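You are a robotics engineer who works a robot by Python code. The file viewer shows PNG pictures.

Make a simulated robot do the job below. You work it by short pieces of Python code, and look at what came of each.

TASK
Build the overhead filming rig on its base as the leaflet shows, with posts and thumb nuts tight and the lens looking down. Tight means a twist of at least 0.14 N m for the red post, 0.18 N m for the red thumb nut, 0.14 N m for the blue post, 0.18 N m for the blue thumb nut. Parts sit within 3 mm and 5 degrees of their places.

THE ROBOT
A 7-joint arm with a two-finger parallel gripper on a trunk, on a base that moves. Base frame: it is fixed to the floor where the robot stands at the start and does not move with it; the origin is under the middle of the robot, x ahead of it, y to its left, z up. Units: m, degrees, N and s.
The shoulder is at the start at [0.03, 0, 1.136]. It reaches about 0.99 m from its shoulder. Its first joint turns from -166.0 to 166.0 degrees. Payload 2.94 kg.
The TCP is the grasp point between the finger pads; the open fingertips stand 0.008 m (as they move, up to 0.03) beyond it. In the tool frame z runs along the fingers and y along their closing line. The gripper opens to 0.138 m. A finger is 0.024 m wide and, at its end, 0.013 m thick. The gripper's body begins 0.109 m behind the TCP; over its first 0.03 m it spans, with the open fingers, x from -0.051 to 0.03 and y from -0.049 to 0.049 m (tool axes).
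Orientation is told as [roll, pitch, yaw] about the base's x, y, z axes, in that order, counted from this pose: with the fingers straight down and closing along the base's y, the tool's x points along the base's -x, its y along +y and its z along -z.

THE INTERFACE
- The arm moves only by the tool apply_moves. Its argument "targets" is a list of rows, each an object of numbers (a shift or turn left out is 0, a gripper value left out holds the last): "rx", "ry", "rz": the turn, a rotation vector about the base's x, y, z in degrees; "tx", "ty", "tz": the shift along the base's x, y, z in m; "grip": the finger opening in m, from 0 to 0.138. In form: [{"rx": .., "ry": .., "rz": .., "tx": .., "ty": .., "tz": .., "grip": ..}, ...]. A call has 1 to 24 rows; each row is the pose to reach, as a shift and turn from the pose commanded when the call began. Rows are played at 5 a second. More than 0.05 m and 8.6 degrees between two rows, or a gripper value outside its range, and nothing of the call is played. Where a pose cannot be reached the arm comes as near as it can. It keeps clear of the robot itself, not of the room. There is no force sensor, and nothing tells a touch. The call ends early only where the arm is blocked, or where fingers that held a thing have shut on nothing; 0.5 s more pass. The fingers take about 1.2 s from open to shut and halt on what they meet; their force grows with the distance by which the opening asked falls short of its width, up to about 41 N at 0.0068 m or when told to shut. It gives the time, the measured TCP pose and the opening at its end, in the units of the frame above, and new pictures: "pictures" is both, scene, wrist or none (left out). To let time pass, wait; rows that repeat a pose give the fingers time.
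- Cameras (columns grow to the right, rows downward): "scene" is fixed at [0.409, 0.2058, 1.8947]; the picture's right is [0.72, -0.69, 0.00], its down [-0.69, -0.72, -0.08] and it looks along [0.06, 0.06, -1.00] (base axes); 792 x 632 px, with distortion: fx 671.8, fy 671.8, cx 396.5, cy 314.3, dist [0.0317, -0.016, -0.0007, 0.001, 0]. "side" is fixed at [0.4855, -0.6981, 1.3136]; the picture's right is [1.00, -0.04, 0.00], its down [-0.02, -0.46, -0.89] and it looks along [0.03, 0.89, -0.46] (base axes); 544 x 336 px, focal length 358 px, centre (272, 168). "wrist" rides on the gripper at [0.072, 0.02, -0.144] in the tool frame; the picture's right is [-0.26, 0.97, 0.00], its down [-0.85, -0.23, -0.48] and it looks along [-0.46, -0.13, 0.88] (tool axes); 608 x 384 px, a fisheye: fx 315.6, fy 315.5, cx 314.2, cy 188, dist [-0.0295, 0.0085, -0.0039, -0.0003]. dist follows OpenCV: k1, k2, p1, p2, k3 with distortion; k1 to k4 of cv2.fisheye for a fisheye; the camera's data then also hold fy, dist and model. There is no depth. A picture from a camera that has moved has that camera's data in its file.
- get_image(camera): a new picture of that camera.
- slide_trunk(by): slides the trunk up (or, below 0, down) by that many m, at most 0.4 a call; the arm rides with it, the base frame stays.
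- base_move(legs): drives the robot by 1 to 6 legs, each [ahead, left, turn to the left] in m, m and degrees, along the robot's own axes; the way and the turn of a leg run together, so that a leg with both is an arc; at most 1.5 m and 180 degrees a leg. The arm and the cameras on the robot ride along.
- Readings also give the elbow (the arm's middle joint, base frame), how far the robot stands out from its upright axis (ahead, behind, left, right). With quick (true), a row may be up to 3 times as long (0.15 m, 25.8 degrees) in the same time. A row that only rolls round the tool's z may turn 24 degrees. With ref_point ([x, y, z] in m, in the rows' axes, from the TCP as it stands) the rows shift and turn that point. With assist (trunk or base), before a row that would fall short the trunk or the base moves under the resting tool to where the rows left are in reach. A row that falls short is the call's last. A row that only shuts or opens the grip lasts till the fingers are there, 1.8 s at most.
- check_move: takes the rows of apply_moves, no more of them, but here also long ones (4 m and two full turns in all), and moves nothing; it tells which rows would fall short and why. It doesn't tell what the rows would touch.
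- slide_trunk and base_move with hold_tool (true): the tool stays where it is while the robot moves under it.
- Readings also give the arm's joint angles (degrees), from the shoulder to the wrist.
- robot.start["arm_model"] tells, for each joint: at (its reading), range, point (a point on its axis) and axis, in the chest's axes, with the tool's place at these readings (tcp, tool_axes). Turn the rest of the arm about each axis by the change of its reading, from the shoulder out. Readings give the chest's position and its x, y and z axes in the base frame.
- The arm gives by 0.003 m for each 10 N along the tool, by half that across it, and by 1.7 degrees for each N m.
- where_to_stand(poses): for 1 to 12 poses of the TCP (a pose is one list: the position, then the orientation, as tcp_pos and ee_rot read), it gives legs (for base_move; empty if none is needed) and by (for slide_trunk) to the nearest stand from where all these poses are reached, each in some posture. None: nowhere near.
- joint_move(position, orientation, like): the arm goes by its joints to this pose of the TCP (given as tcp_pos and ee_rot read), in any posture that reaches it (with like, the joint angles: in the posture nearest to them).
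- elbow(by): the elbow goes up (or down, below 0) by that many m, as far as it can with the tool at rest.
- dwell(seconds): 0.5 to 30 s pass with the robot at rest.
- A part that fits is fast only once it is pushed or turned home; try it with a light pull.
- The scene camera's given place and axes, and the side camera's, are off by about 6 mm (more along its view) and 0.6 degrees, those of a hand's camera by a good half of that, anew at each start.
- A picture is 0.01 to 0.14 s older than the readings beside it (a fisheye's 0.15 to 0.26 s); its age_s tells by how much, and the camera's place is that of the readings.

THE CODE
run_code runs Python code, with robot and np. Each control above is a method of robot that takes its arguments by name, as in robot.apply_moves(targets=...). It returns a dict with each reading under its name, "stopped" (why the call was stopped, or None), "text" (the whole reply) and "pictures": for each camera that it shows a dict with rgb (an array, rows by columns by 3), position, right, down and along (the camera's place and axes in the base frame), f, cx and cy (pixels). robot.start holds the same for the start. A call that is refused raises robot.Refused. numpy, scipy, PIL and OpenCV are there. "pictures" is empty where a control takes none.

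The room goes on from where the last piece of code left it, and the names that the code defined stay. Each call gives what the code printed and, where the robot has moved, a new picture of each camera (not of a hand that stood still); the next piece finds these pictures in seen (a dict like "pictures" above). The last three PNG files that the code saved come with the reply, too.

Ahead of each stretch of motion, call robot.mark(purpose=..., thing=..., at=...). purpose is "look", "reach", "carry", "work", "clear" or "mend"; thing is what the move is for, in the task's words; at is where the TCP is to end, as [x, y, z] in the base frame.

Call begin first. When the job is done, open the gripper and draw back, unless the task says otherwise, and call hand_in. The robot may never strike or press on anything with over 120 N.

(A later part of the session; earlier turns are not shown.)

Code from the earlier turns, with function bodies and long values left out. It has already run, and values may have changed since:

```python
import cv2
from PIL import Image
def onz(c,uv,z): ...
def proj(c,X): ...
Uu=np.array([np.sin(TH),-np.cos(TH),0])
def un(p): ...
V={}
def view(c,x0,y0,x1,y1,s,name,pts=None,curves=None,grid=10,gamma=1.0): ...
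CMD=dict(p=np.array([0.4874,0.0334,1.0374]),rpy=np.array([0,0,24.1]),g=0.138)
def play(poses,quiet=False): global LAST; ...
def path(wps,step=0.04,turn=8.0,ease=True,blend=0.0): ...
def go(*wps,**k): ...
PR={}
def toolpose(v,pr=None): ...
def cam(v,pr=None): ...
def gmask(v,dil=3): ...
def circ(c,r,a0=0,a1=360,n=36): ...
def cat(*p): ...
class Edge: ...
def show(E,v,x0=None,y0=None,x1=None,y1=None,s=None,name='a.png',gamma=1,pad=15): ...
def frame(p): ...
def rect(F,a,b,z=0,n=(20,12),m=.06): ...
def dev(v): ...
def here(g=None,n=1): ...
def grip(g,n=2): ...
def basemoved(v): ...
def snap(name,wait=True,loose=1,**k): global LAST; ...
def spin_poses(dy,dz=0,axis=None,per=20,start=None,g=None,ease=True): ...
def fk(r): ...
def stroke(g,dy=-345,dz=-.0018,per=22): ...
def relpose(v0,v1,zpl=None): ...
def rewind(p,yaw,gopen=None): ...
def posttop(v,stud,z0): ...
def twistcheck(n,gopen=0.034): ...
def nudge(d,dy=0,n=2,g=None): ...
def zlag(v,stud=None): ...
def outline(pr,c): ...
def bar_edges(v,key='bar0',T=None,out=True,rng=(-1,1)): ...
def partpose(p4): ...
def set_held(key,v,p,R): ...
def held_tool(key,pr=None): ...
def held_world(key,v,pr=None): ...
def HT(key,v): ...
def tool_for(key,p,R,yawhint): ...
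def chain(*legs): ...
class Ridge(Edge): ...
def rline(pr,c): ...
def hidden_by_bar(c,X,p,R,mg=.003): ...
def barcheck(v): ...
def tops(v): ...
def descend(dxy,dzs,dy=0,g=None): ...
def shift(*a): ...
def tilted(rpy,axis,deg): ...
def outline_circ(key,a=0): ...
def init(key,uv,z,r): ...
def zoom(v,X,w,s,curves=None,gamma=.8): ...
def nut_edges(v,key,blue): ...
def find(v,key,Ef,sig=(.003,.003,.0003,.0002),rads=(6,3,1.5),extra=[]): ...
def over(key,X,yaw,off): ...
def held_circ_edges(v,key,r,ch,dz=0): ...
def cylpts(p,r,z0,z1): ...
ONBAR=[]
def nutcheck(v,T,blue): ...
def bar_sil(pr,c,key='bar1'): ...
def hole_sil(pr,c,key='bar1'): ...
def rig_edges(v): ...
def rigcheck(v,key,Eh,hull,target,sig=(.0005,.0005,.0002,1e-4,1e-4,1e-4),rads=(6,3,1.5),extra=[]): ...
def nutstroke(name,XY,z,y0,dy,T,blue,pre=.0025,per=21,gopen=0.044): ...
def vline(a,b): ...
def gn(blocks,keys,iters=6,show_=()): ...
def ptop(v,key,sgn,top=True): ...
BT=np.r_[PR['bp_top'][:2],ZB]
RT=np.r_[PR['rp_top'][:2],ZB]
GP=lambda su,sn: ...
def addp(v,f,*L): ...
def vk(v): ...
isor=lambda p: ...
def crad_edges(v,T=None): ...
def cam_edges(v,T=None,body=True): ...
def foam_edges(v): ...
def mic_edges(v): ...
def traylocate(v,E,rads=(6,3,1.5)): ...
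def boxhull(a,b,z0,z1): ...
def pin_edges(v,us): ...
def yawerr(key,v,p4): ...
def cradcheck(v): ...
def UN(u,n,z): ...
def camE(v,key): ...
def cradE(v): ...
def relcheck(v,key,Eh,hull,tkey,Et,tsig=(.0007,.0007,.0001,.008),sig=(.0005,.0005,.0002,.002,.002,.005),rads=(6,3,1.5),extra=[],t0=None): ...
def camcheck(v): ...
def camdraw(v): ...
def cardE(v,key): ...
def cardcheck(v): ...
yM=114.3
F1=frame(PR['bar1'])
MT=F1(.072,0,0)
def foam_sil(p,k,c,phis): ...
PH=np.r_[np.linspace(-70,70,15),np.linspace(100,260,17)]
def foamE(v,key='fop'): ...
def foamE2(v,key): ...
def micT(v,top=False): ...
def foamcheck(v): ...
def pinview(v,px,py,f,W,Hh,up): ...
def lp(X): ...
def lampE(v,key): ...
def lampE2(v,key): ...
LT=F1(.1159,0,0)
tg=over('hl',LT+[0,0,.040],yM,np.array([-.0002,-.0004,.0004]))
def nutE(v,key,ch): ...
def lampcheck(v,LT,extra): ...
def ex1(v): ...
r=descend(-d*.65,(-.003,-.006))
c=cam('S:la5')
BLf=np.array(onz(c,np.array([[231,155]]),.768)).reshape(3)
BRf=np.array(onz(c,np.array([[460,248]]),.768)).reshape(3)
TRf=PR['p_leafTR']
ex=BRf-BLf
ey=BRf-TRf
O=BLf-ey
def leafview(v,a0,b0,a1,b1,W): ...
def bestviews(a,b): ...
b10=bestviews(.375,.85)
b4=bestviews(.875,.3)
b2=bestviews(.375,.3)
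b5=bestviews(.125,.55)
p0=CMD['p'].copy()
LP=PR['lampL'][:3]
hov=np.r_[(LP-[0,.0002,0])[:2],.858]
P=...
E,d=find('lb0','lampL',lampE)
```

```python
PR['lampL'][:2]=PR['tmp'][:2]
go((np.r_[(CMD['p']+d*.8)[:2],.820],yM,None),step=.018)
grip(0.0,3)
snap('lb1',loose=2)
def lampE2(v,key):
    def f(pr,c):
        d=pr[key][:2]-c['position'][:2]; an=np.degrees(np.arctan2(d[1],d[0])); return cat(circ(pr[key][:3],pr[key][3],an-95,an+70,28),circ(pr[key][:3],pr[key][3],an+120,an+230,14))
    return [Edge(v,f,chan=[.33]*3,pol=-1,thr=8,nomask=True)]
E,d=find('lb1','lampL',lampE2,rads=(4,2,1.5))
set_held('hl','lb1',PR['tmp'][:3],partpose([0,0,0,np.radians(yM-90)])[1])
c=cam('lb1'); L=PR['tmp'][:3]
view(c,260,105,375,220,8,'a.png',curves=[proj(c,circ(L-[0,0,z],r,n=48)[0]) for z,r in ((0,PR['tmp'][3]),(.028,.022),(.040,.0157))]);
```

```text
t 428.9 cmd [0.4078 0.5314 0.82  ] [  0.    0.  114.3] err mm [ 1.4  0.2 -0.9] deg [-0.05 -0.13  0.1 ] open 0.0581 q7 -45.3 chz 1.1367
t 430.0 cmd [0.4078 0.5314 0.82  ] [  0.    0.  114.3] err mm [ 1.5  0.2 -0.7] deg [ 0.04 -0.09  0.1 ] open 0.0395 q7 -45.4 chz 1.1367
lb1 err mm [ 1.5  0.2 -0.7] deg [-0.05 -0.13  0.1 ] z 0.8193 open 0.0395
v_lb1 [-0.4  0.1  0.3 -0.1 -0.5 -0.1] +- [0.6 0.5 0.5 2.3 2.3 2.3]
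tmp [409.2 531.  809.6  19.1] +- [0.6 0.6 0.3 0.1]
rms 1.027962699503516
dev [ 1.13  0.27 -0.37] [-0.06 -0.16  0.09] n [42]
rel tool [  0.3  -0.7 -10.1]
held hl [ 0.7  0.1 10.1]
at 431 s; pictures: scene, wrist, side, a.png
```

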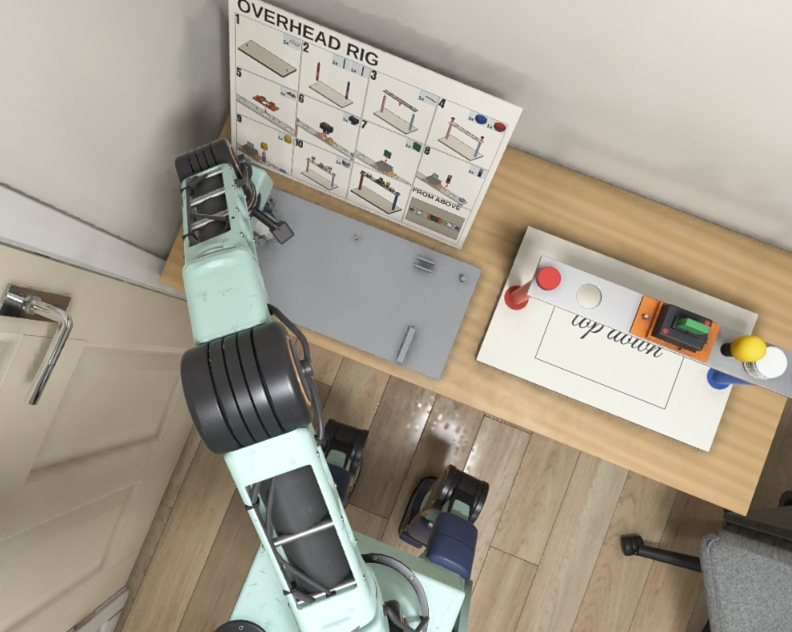

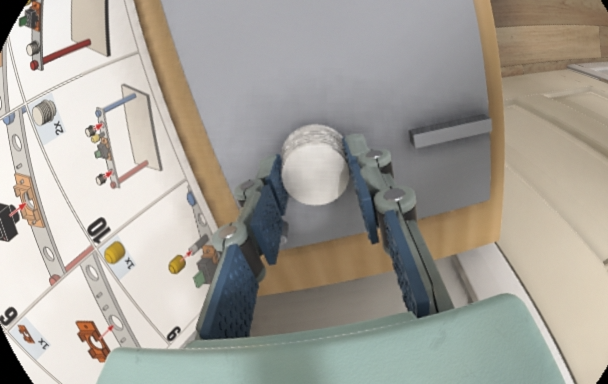

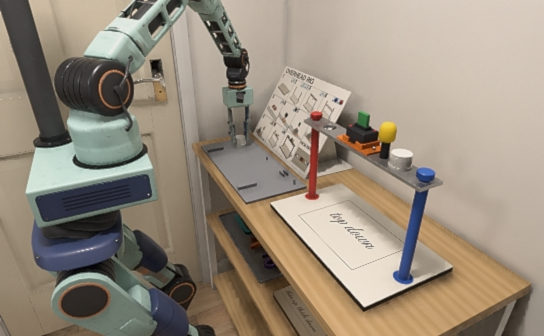

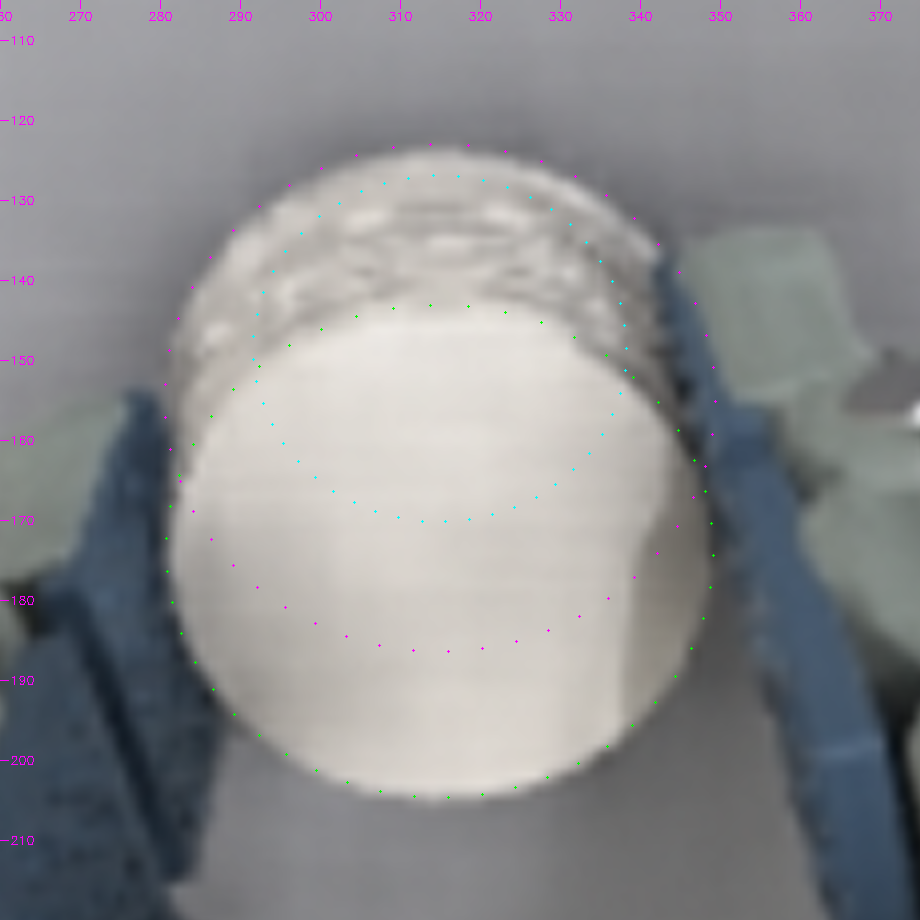

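```python
LT2=F1(-.1159,0,0)
tg=over('hl',LT2+[0,0,.040],yM,np.array([.0002,.0002,.0002])); print(tg,un(tg))
robot.mark(purpose="carry",thing="lamp",at=list(tg-[0,0,.012]))
p0=CMD['p'].copy()
P=chain(([(p0+[0,0,.016],CMD['rpy'],None)],dict(step=.016,ease=False)),
        ([(np.r_[p0[:2],.88],yM,None),(UN(.0,.618,1.09),yM,None),(np.r_[tg[:2],1.103],yM,None),(tg+[0,0,.014],yM,None)],dict(blend=.03)),
        ([(tg+[0,0,.005],yM,None)],dict(step=.01,ease=False)))
for p in P[7:]: print(un(p[0]).round(3))
play(P)
snap('lb2')
def ex2(v):
    F=lambda pr:frame(pr['cam2'])
    return [Edge(v,lambda pr,c:circ(F(pr)(-pr['cmd'][2],-pr['cmd'][3]),pr['cmd'][4],n=14),chan=[1,-1,0],pol=-1,thr=10,nomask=True),
            Edge(v,lambda pr,c:circ(frame(pr['crad2'])(-pr['cd'][2],0),pr['cd'][8],n=14),sig=1,chan=[1,0,-1],pol=1,thr=10,nomask=True),
            Edge(v,outline_circ('rn1',-10),sig=.6,chan=[1,-1,0],pol=-1,thr=10,nomask=True)]
PR['rn1']=np.r_[RT[:2],1.0215,.0148]
E,d=lampcheck('lb2',LT2,ex2('lb2')); show(E,'lb2',180,0,460,300,4,name='b.png');
```

```text
[0.652  0.1052 1.0551] [0.1747 0.6369 1.0551]
[-0.137  0.606  0.998]
[-0.105  0.609  1.02 ]
[-0.073  0.612  1.041]
[-0.041  0.615  1.062]
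[-0.008  0.617  1.083]
[0.029 0.621 1.092]
[0.067 0.625 1.095]
[0.105 0.629 1.098]
[0.144 0.634 1.101]
[0.175 0.637 1.086]
[0.175 0.637 1.069]
[0.175 0.637 1.06 ]
t 434.7 cmd [0.652  0.1052 1.0601] [  0.    0.  114.3] err mm [ 1.8  0.8 -1.3] deg [-0.05 -0.13  0.1 ] open 0.0395 q7 -104.6 chz 1.1369
lb2 err mm [ 1.8  0.9 -1. ] deg [-0.01 -0.22  0.1 ] z 1.0591 open 0.0395
lb2 dev [ 1.55 -0.71 -0.31] [ 0.09 -0.15  0.05] [30, 0, 0, 14, 0, 0, 25, 0, 7, 14, 24] rms 0.51 
   part - target [ 1.38 -0.89 44.49] un [1.38 0.88]
at 435 s; pictures: scene, wrist, side, a.png, b.png
```

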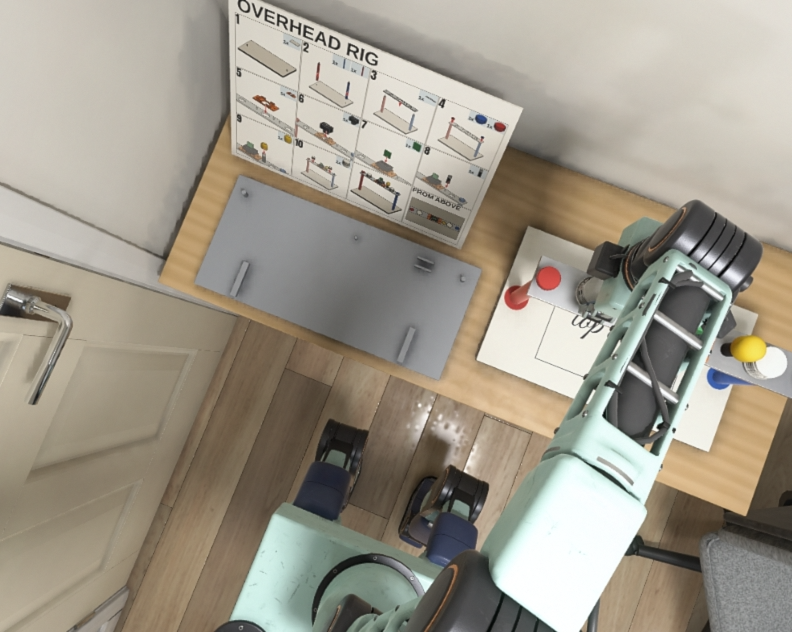

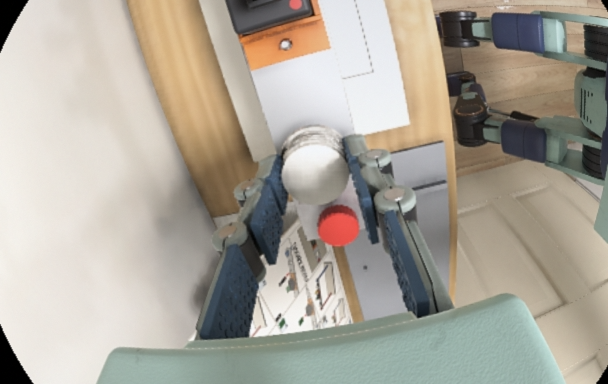

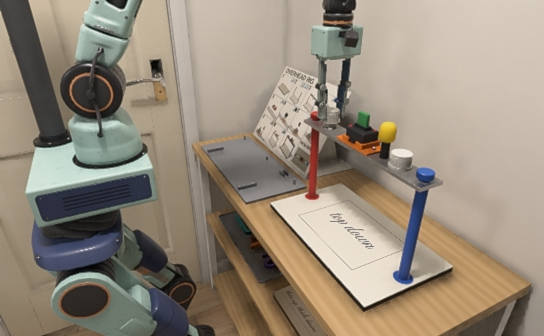

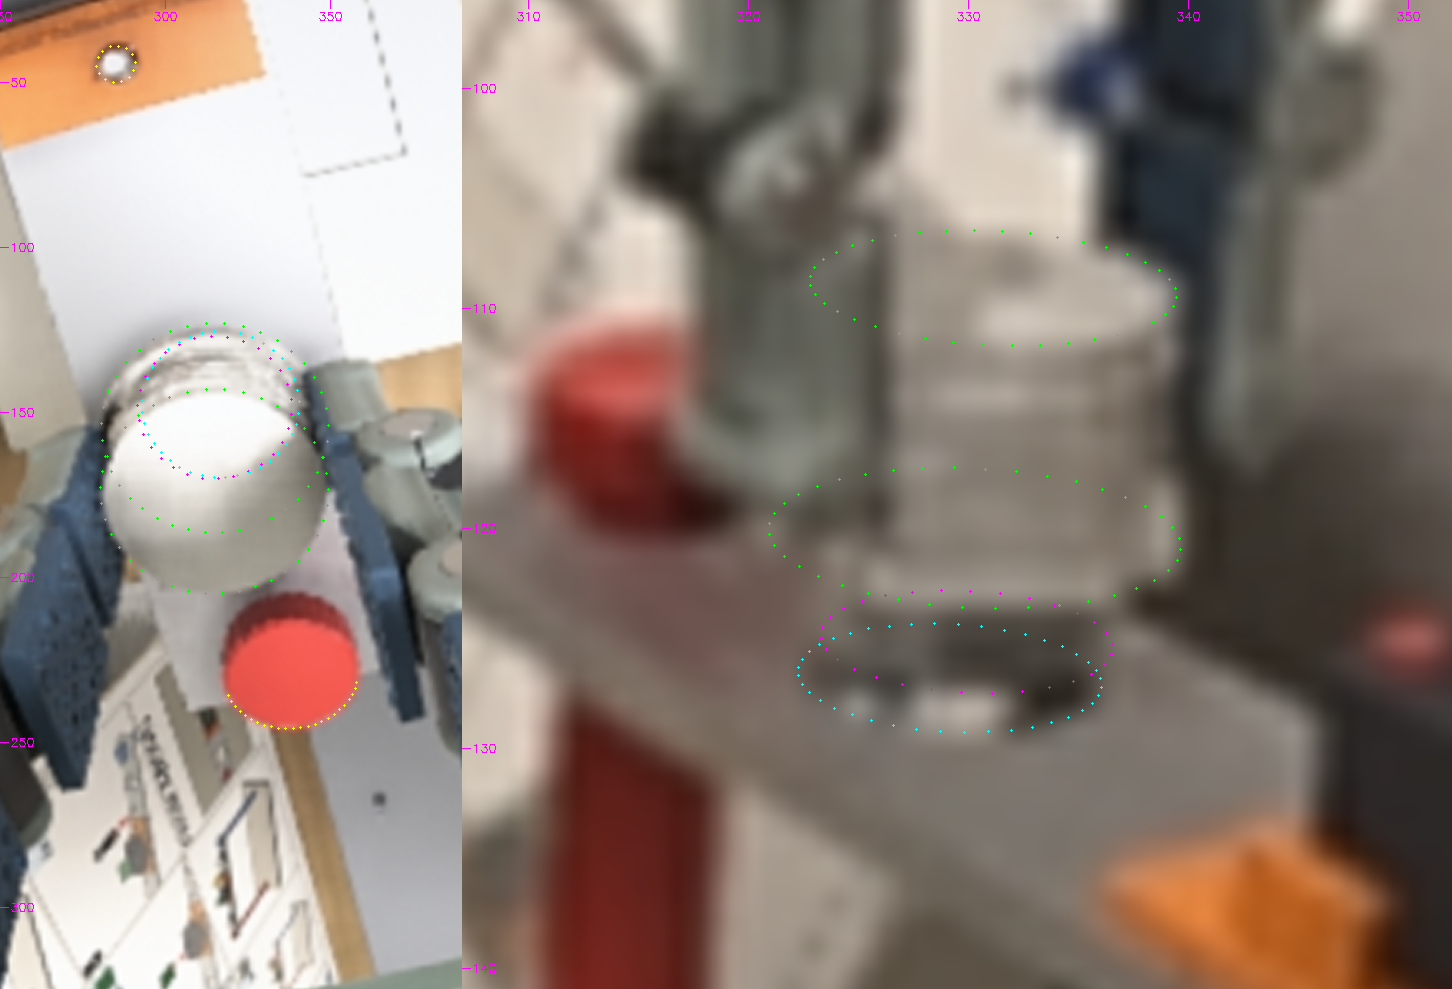

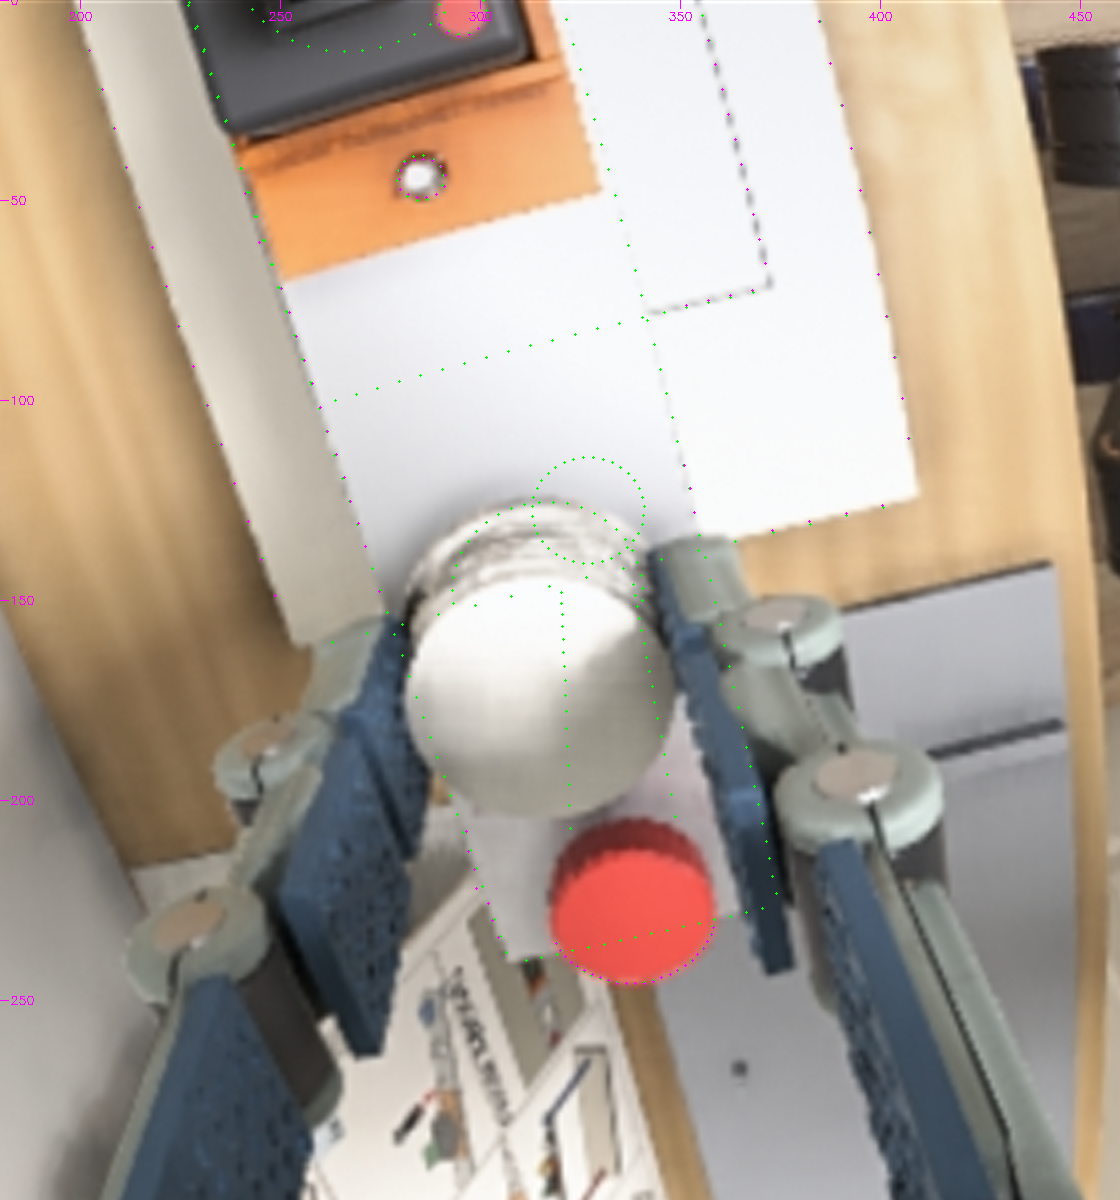

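```python
descend(-d*.75,(-.0015,-.005,-.008))
snap('lb3',loose=2)
E,d=lampcheck('lb3',LT2,ex2('lb3')[1:])
```

```text
t 436.2 cmd [0.651  0.1058 1.0521] [  0.    0.  114.3] err mm [1.5 0.8 0.7] deg [-0.14 -0.17  0.  ] open 0.0395 q7 -104.3 chz 1.1369
lb3 err mm [1.5 0.9 0.8] deg [-0.1  -0.26  0.  ] z 1.0529 open 0.0395
lb3 dev [ 1.72 -0.58 -0.23] [-0.04 -0.16  0.13] [30, 0, 0, 14, 0, 0, 26, 0, 14, 24] rms 0.39 
   part - target [ 0.52 -0.11 36.57] un [0.32 0.42]
at 437 s; pictures: scene, wrist, side, a.png
```

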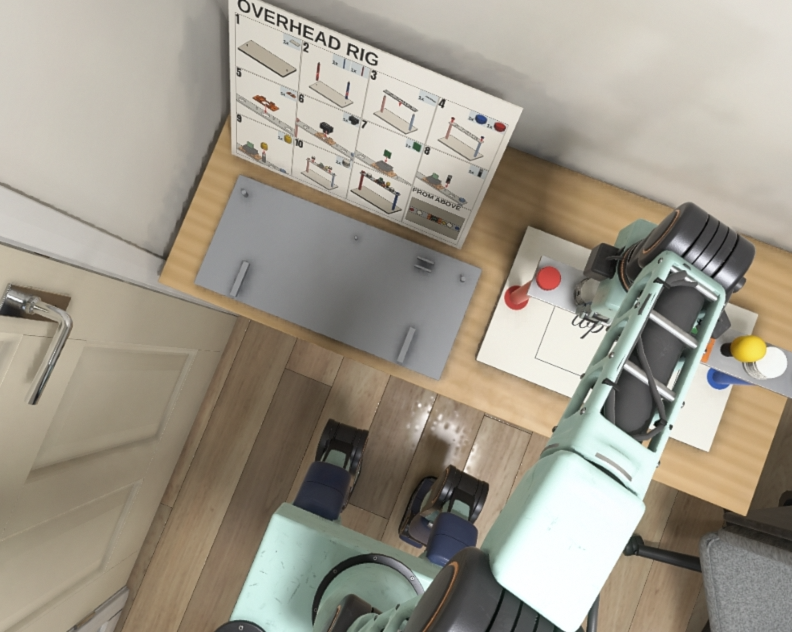

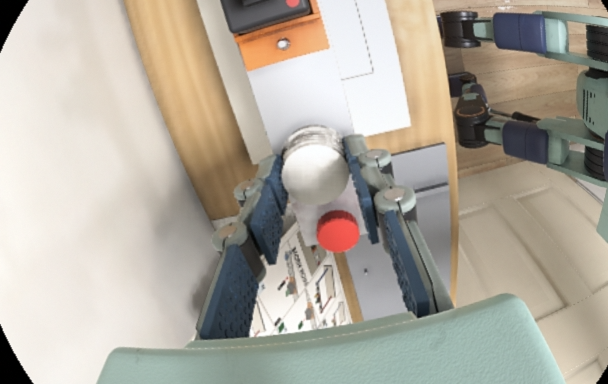

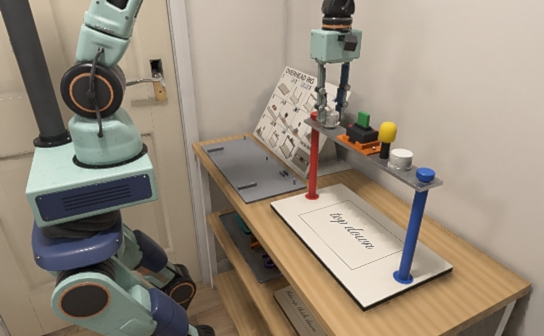

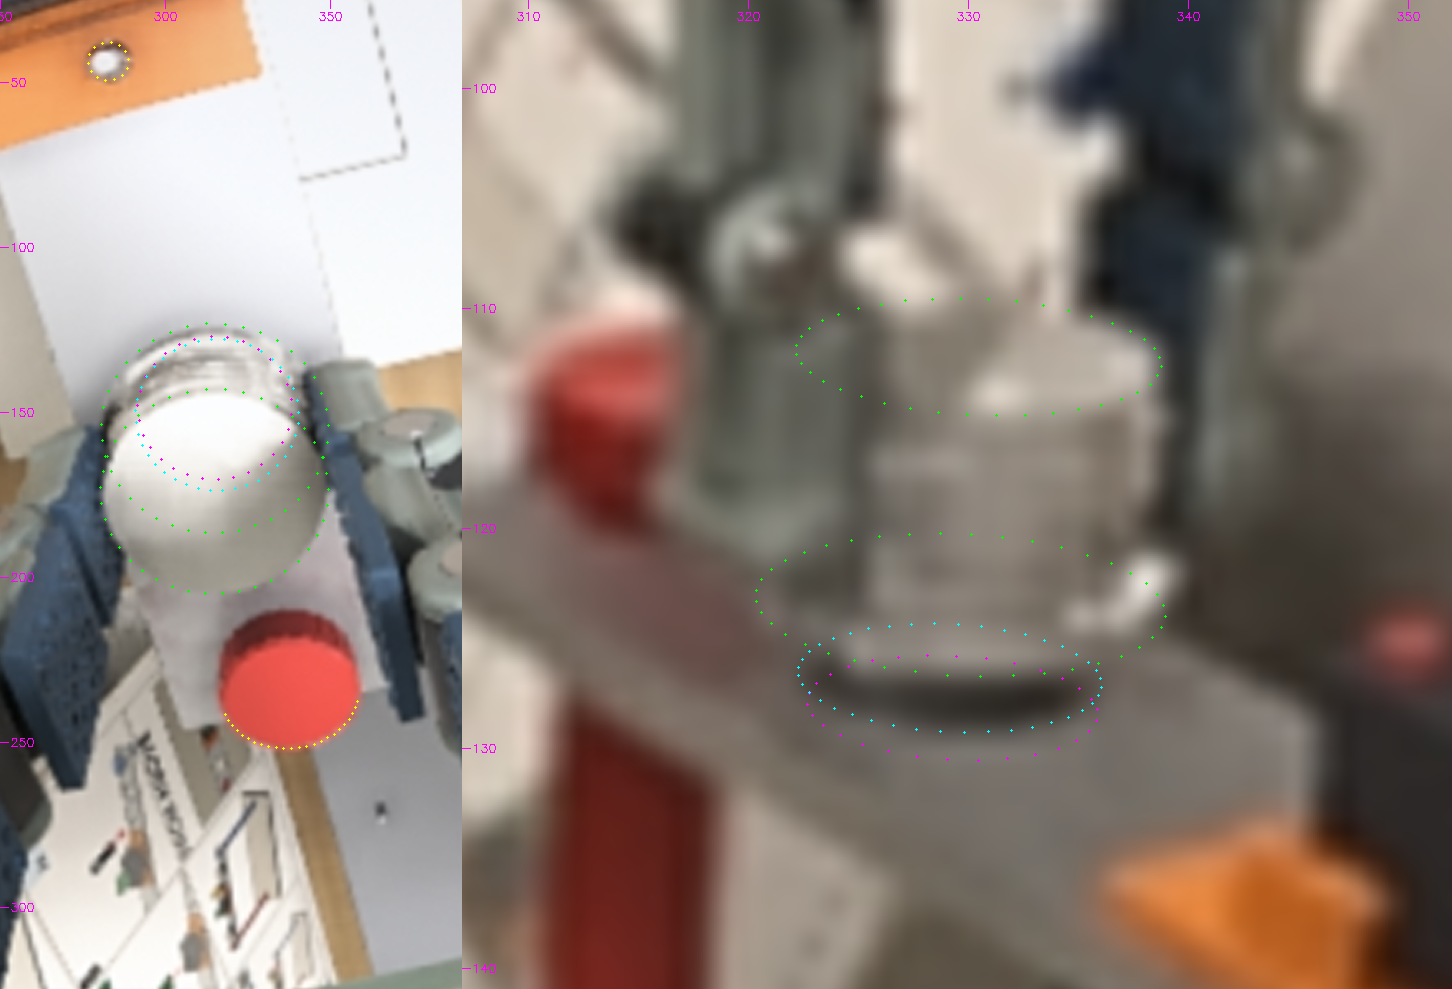

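```python
robot.mark(purpose="work",thing="lamp",at=list(tg-[0,0,.012]))
descend(-d*.5,(-.003,-.006,-.009,-.013,-.016))
snap('lb4',loose=8)
E,d=lampcheck('lb4',LT2,ex2('lb4')[1:])
```

```text
t 437.8 cmd [0.6507 0.1059 1.0361] [  0.    0.  114.3] err mm [1.7 0.5 8. ] deg [ 0.08 -0.18  0.1 ] open 0.0395 q7 -104.4 chz 1.1372
lb4 err mm [1.7 0.6 8. ] deg [-0.01 -0.22  0.1 ] z 1.0441 open 0.0395
lb4 dev [ 1.7  -0.84  7.9 ] [ 0.06 -0.13  0.21] [30, 0, 0, 14, 0, 0, 25, 0, 14, 24] rms 0.37 
   part - target [ 0.24 -0.3  28.7 ] un [0.37 0.09]
at 438 s; pictures: scene, wrist, side, a.png
```

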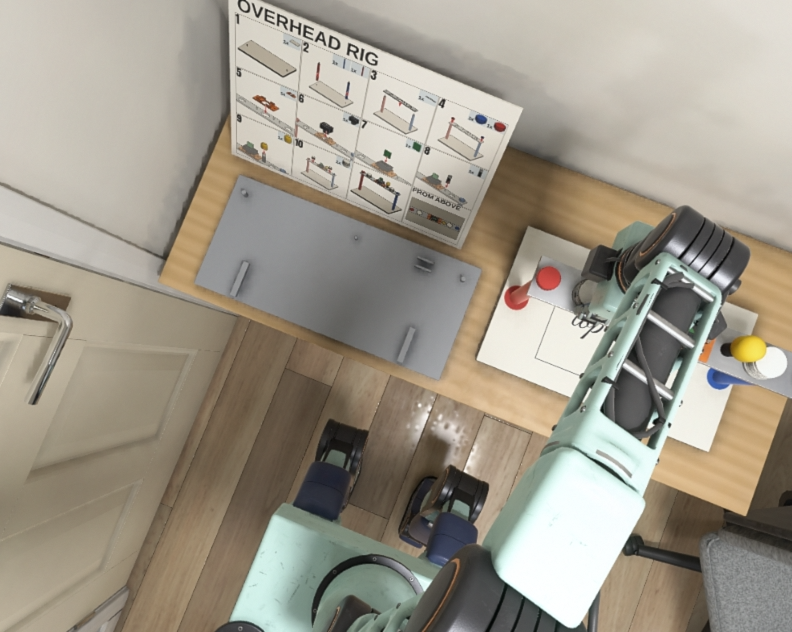

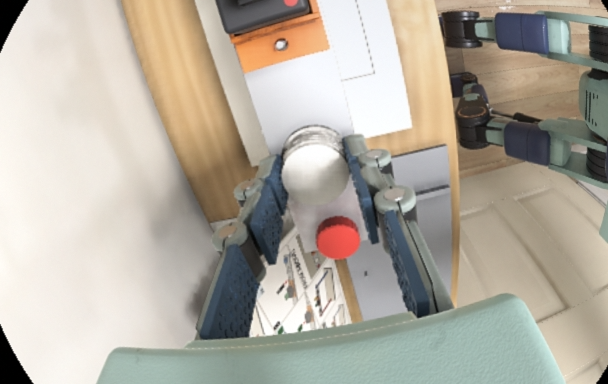

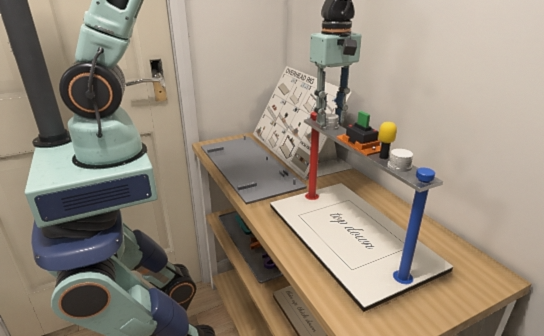

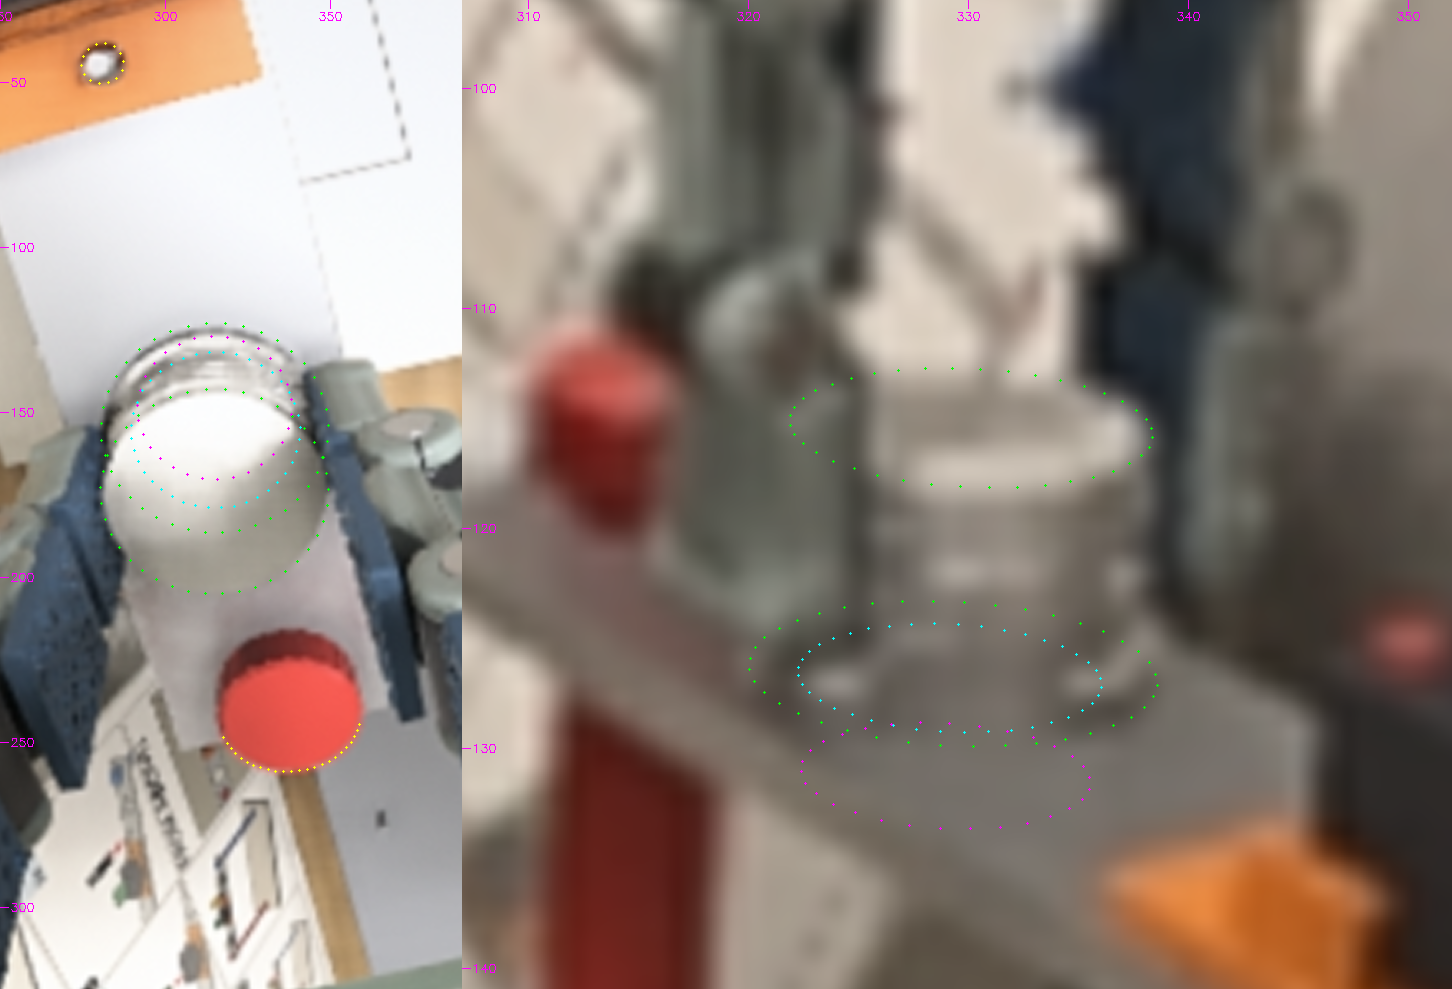

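```python
end=UN(.05,.49,1.14)
robot.mark(purpose="clear",thing="lamp",at=list(end))
descend([0,0],(.004,.007))
p0=CMD['p'].copy()
play(here(.066,1)+chain(([(p0+[0,0,.014],yM,None)],dict(step=.015,ease=False)),([(np.r_[p0[:2],1.115],yM,None),(end,yM,.10)],dict(blend=.03))))
snap('end')
Fc=frame(PR['crad1']); Fk=frame(np.r_[PR['bar1'][:2],1.0423,PR['bar1'][3]])
def nominal(c): return [np.concatenate([circ(L+[0,0,.028],.0193)[0] for L in (LT,LT2)]+[circ(X+[0,0,.0168],.0148)[0] for X in (BT,RT)]),
     np.r_[rect(Fk,.0142,.0041,z=.0333,m=0)[0],circ(Fk(.022,.014),.0031,n=10)[0],circ(Fk(-.022,-.014),.0031,n=10)[0]],np.r_[rect(Fc,*PR['cd'][:2],m=0)[0],foam_sil(MT+[0,0,.0372],PR['fod'],c,PH)[0],circ(MT,.0087)[0]],rect(F1,.1915,.0277,n=(60,10),m=0)[0]]
c=cam('D:end'); view(c,295,95,450,200,10,'a.png',curves=[proj(c,k) for k in nominal(c)],grid=0)
c=cam('S:end'); view(c,495,235,792,415,6,'b.png',curves=[proj(c,k) for k in nominal(c)],grid=0)
print(basemoved('end'))
a=V['stand']['S']['rgb']; b=V['end']['S']['rgb']
print('leaflet',shift(a,b,300,40,500,200),'tray corner',shift(a,b,185,270,215,300),'base corner',shift(a,b,510,215,545,245))
Image.fromarray(np.hstack([V['start']['D']['rgb'],V['end']['D']['rgb']])).resize((1904,588),Image.BICUBIC).save('c.png')
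```

```text
t 438.9 cmd [0.6507 0.1059 1.0431] [  0.    0.  114.3] err mm [1.8 0.6 1.1] deg [-0.05 -0.13  0.1 ] open 0.0395 q7 -104.3 chz 1.1364
t 442.5 cmd [0.4666 0.1577 1.14  ] [  0.    0.  114.3] err mm [ 0.5 -1.7 -1.1] deg [-0.01 -0.22  0.1 ] open 0.1001 q7 -86.9 chz 1.1368
end err mm [ 0.8 -1.9 -1.1] deg [ 0.04 -0.09  0.1 ] z 1.1389 open 0.1001
base moved mm [ 0.04 -0.18] deg -0.07
[ 0.     -0.0002  0.     -0.0011]
leaflet (array([-0.  , -0.03]), 0.959) tray corner (array([-0.37,  0.07]), 0.654) base corner (array([ 0.23, -0.19]), 0.822)
at 443 s; pictures: scene, wrist, side, a.png, b.png, c.png
```

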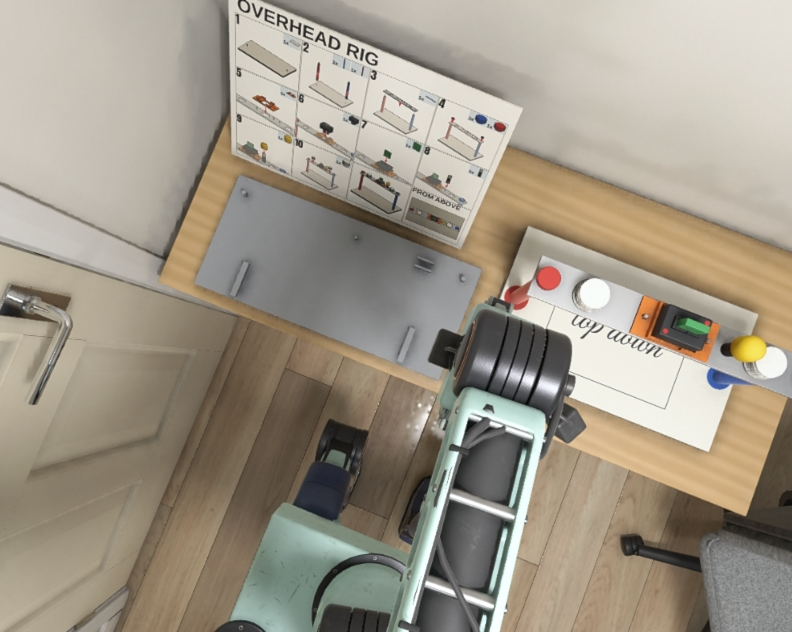

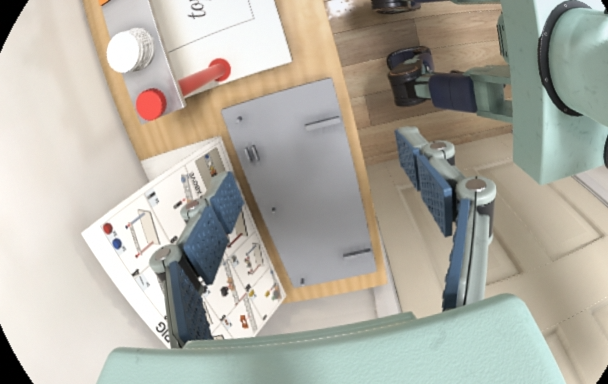

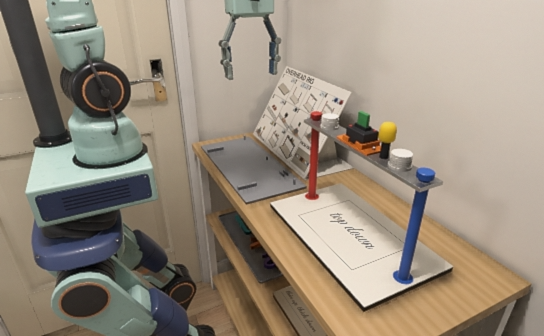

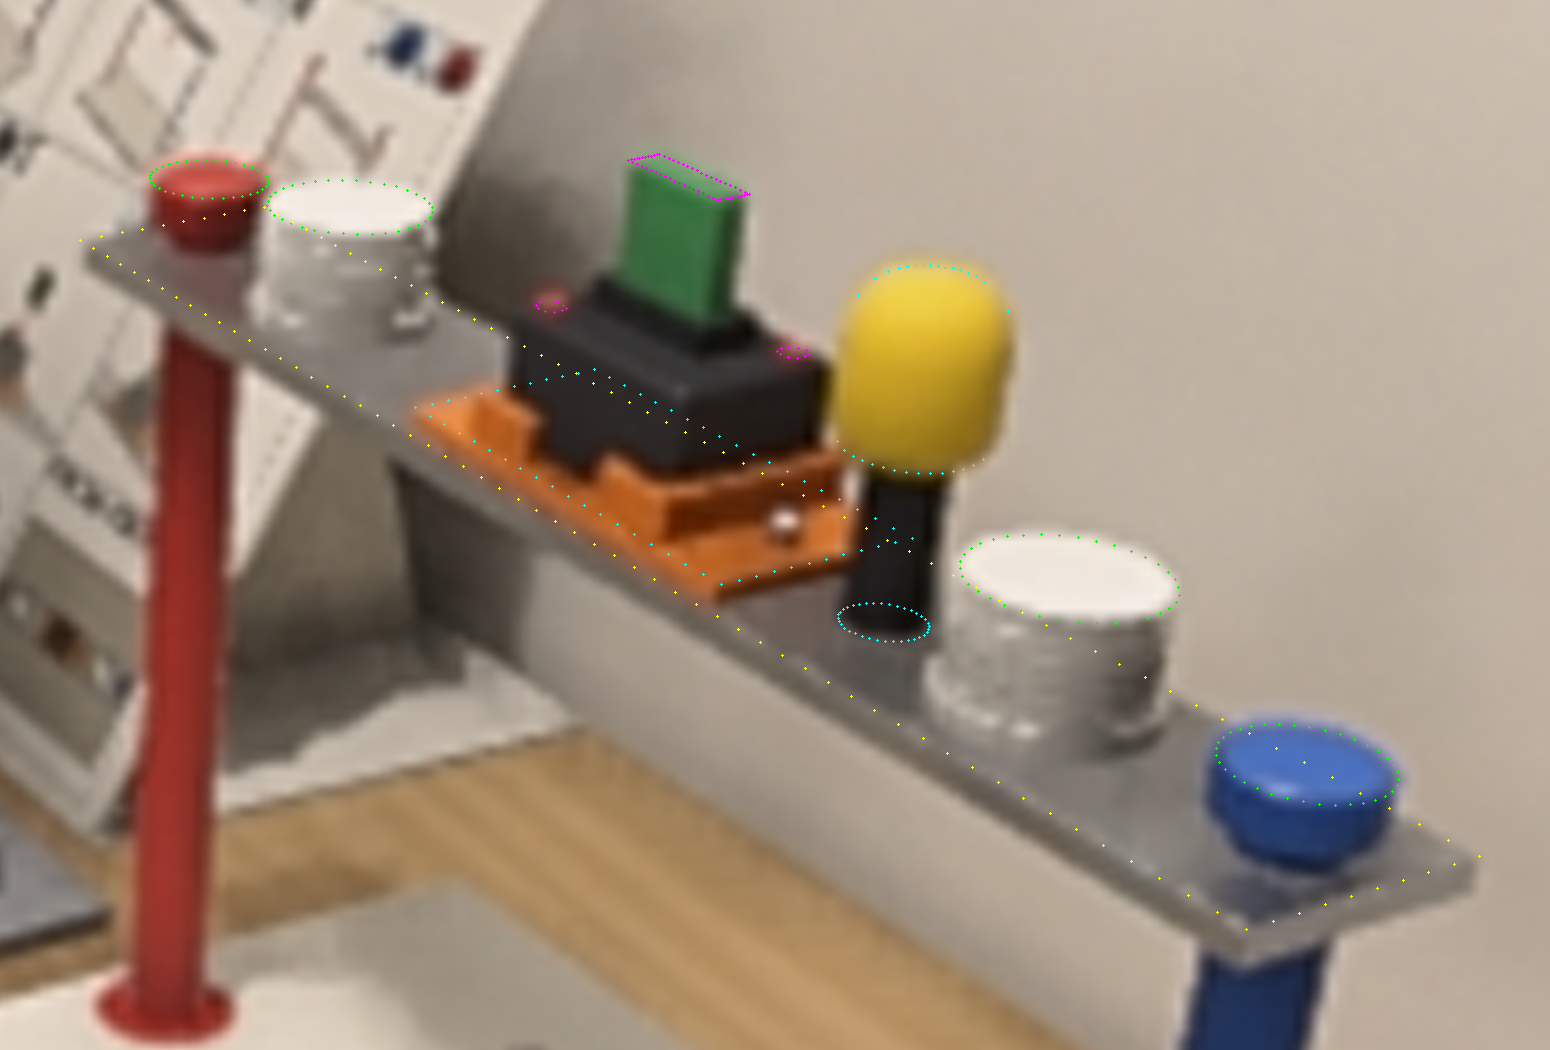

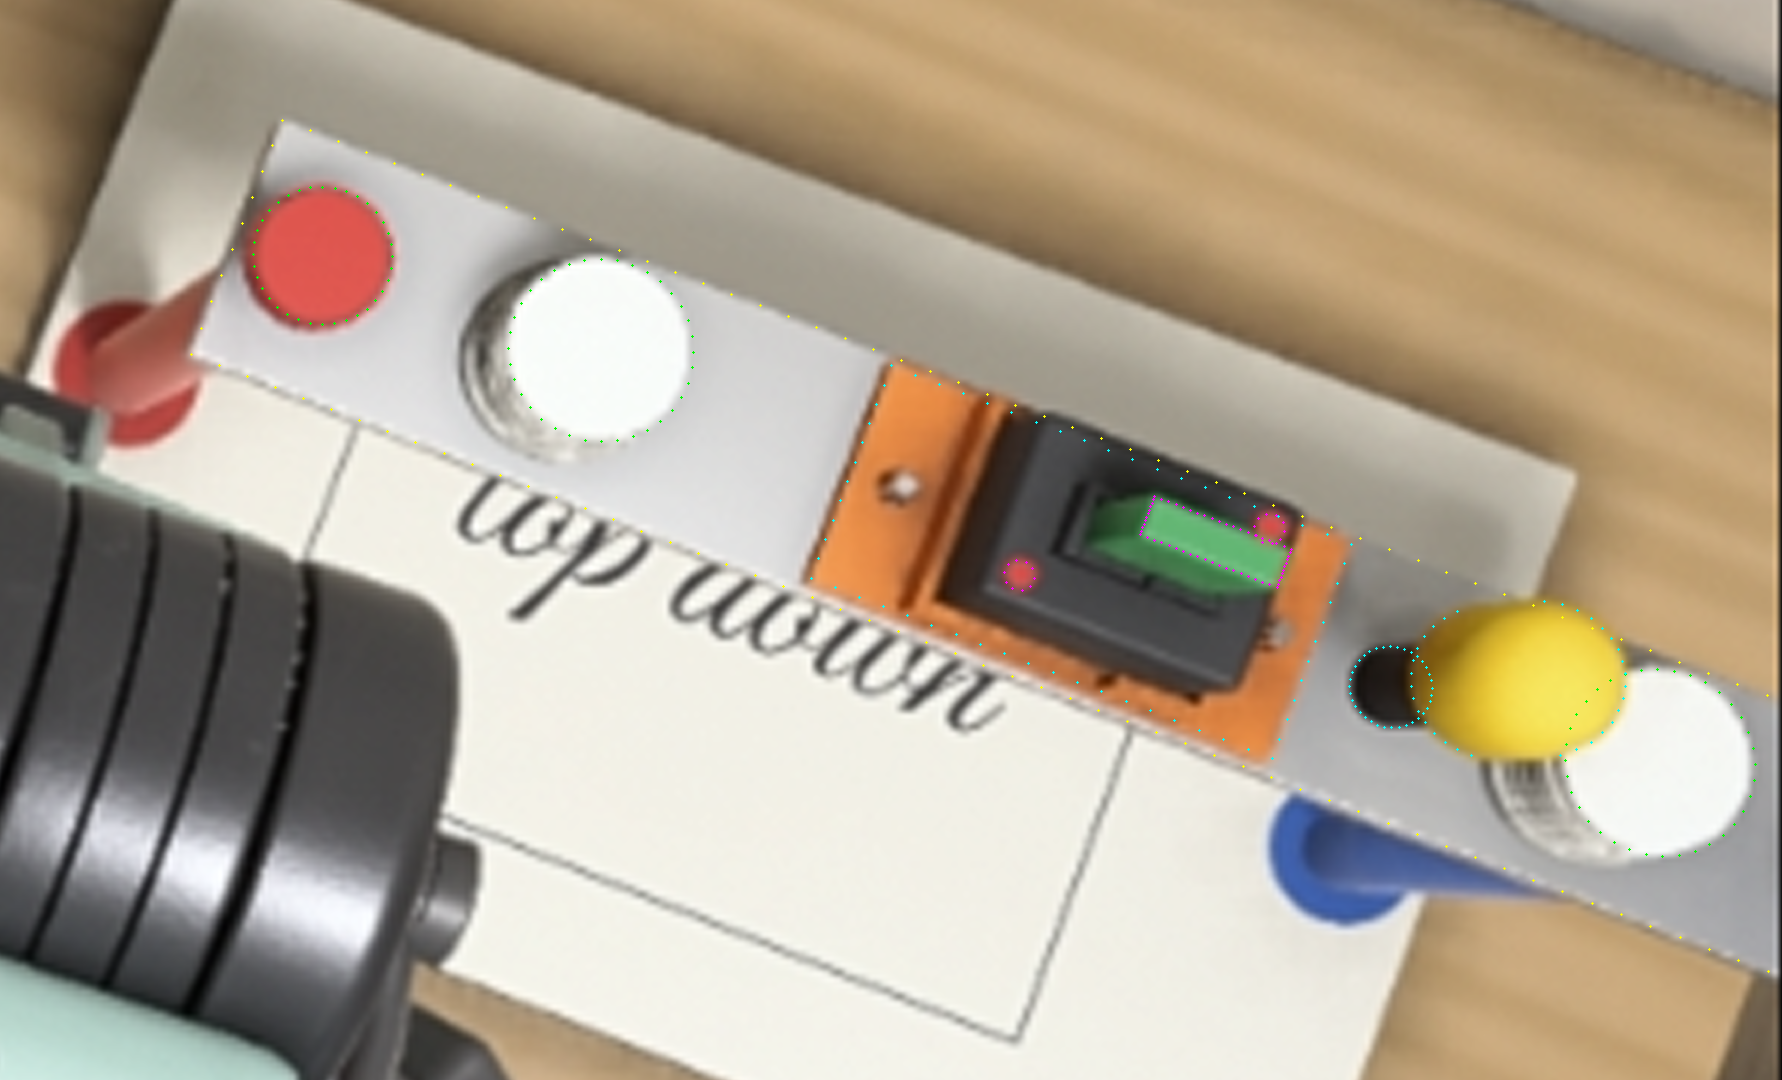

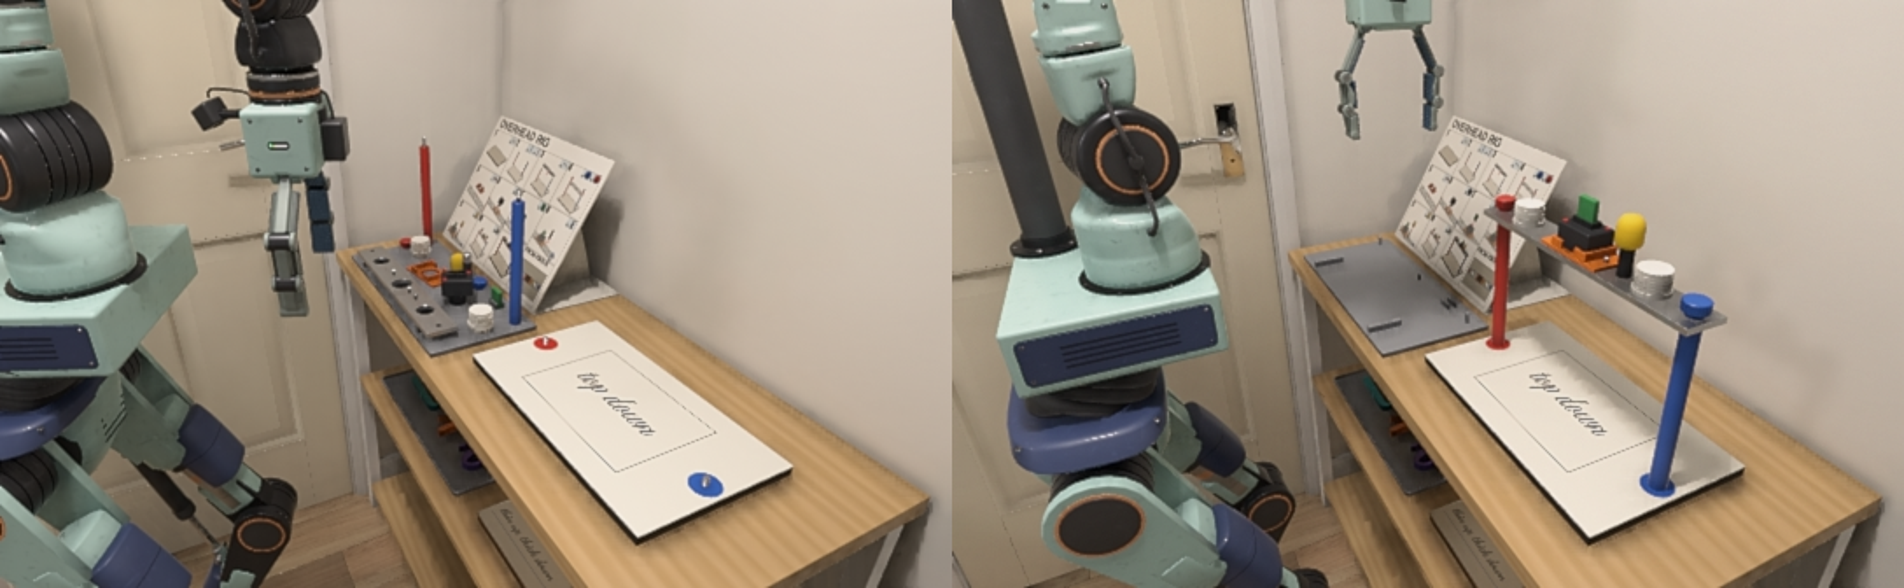

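Request:
hand_in()

```text
Handed in.
```

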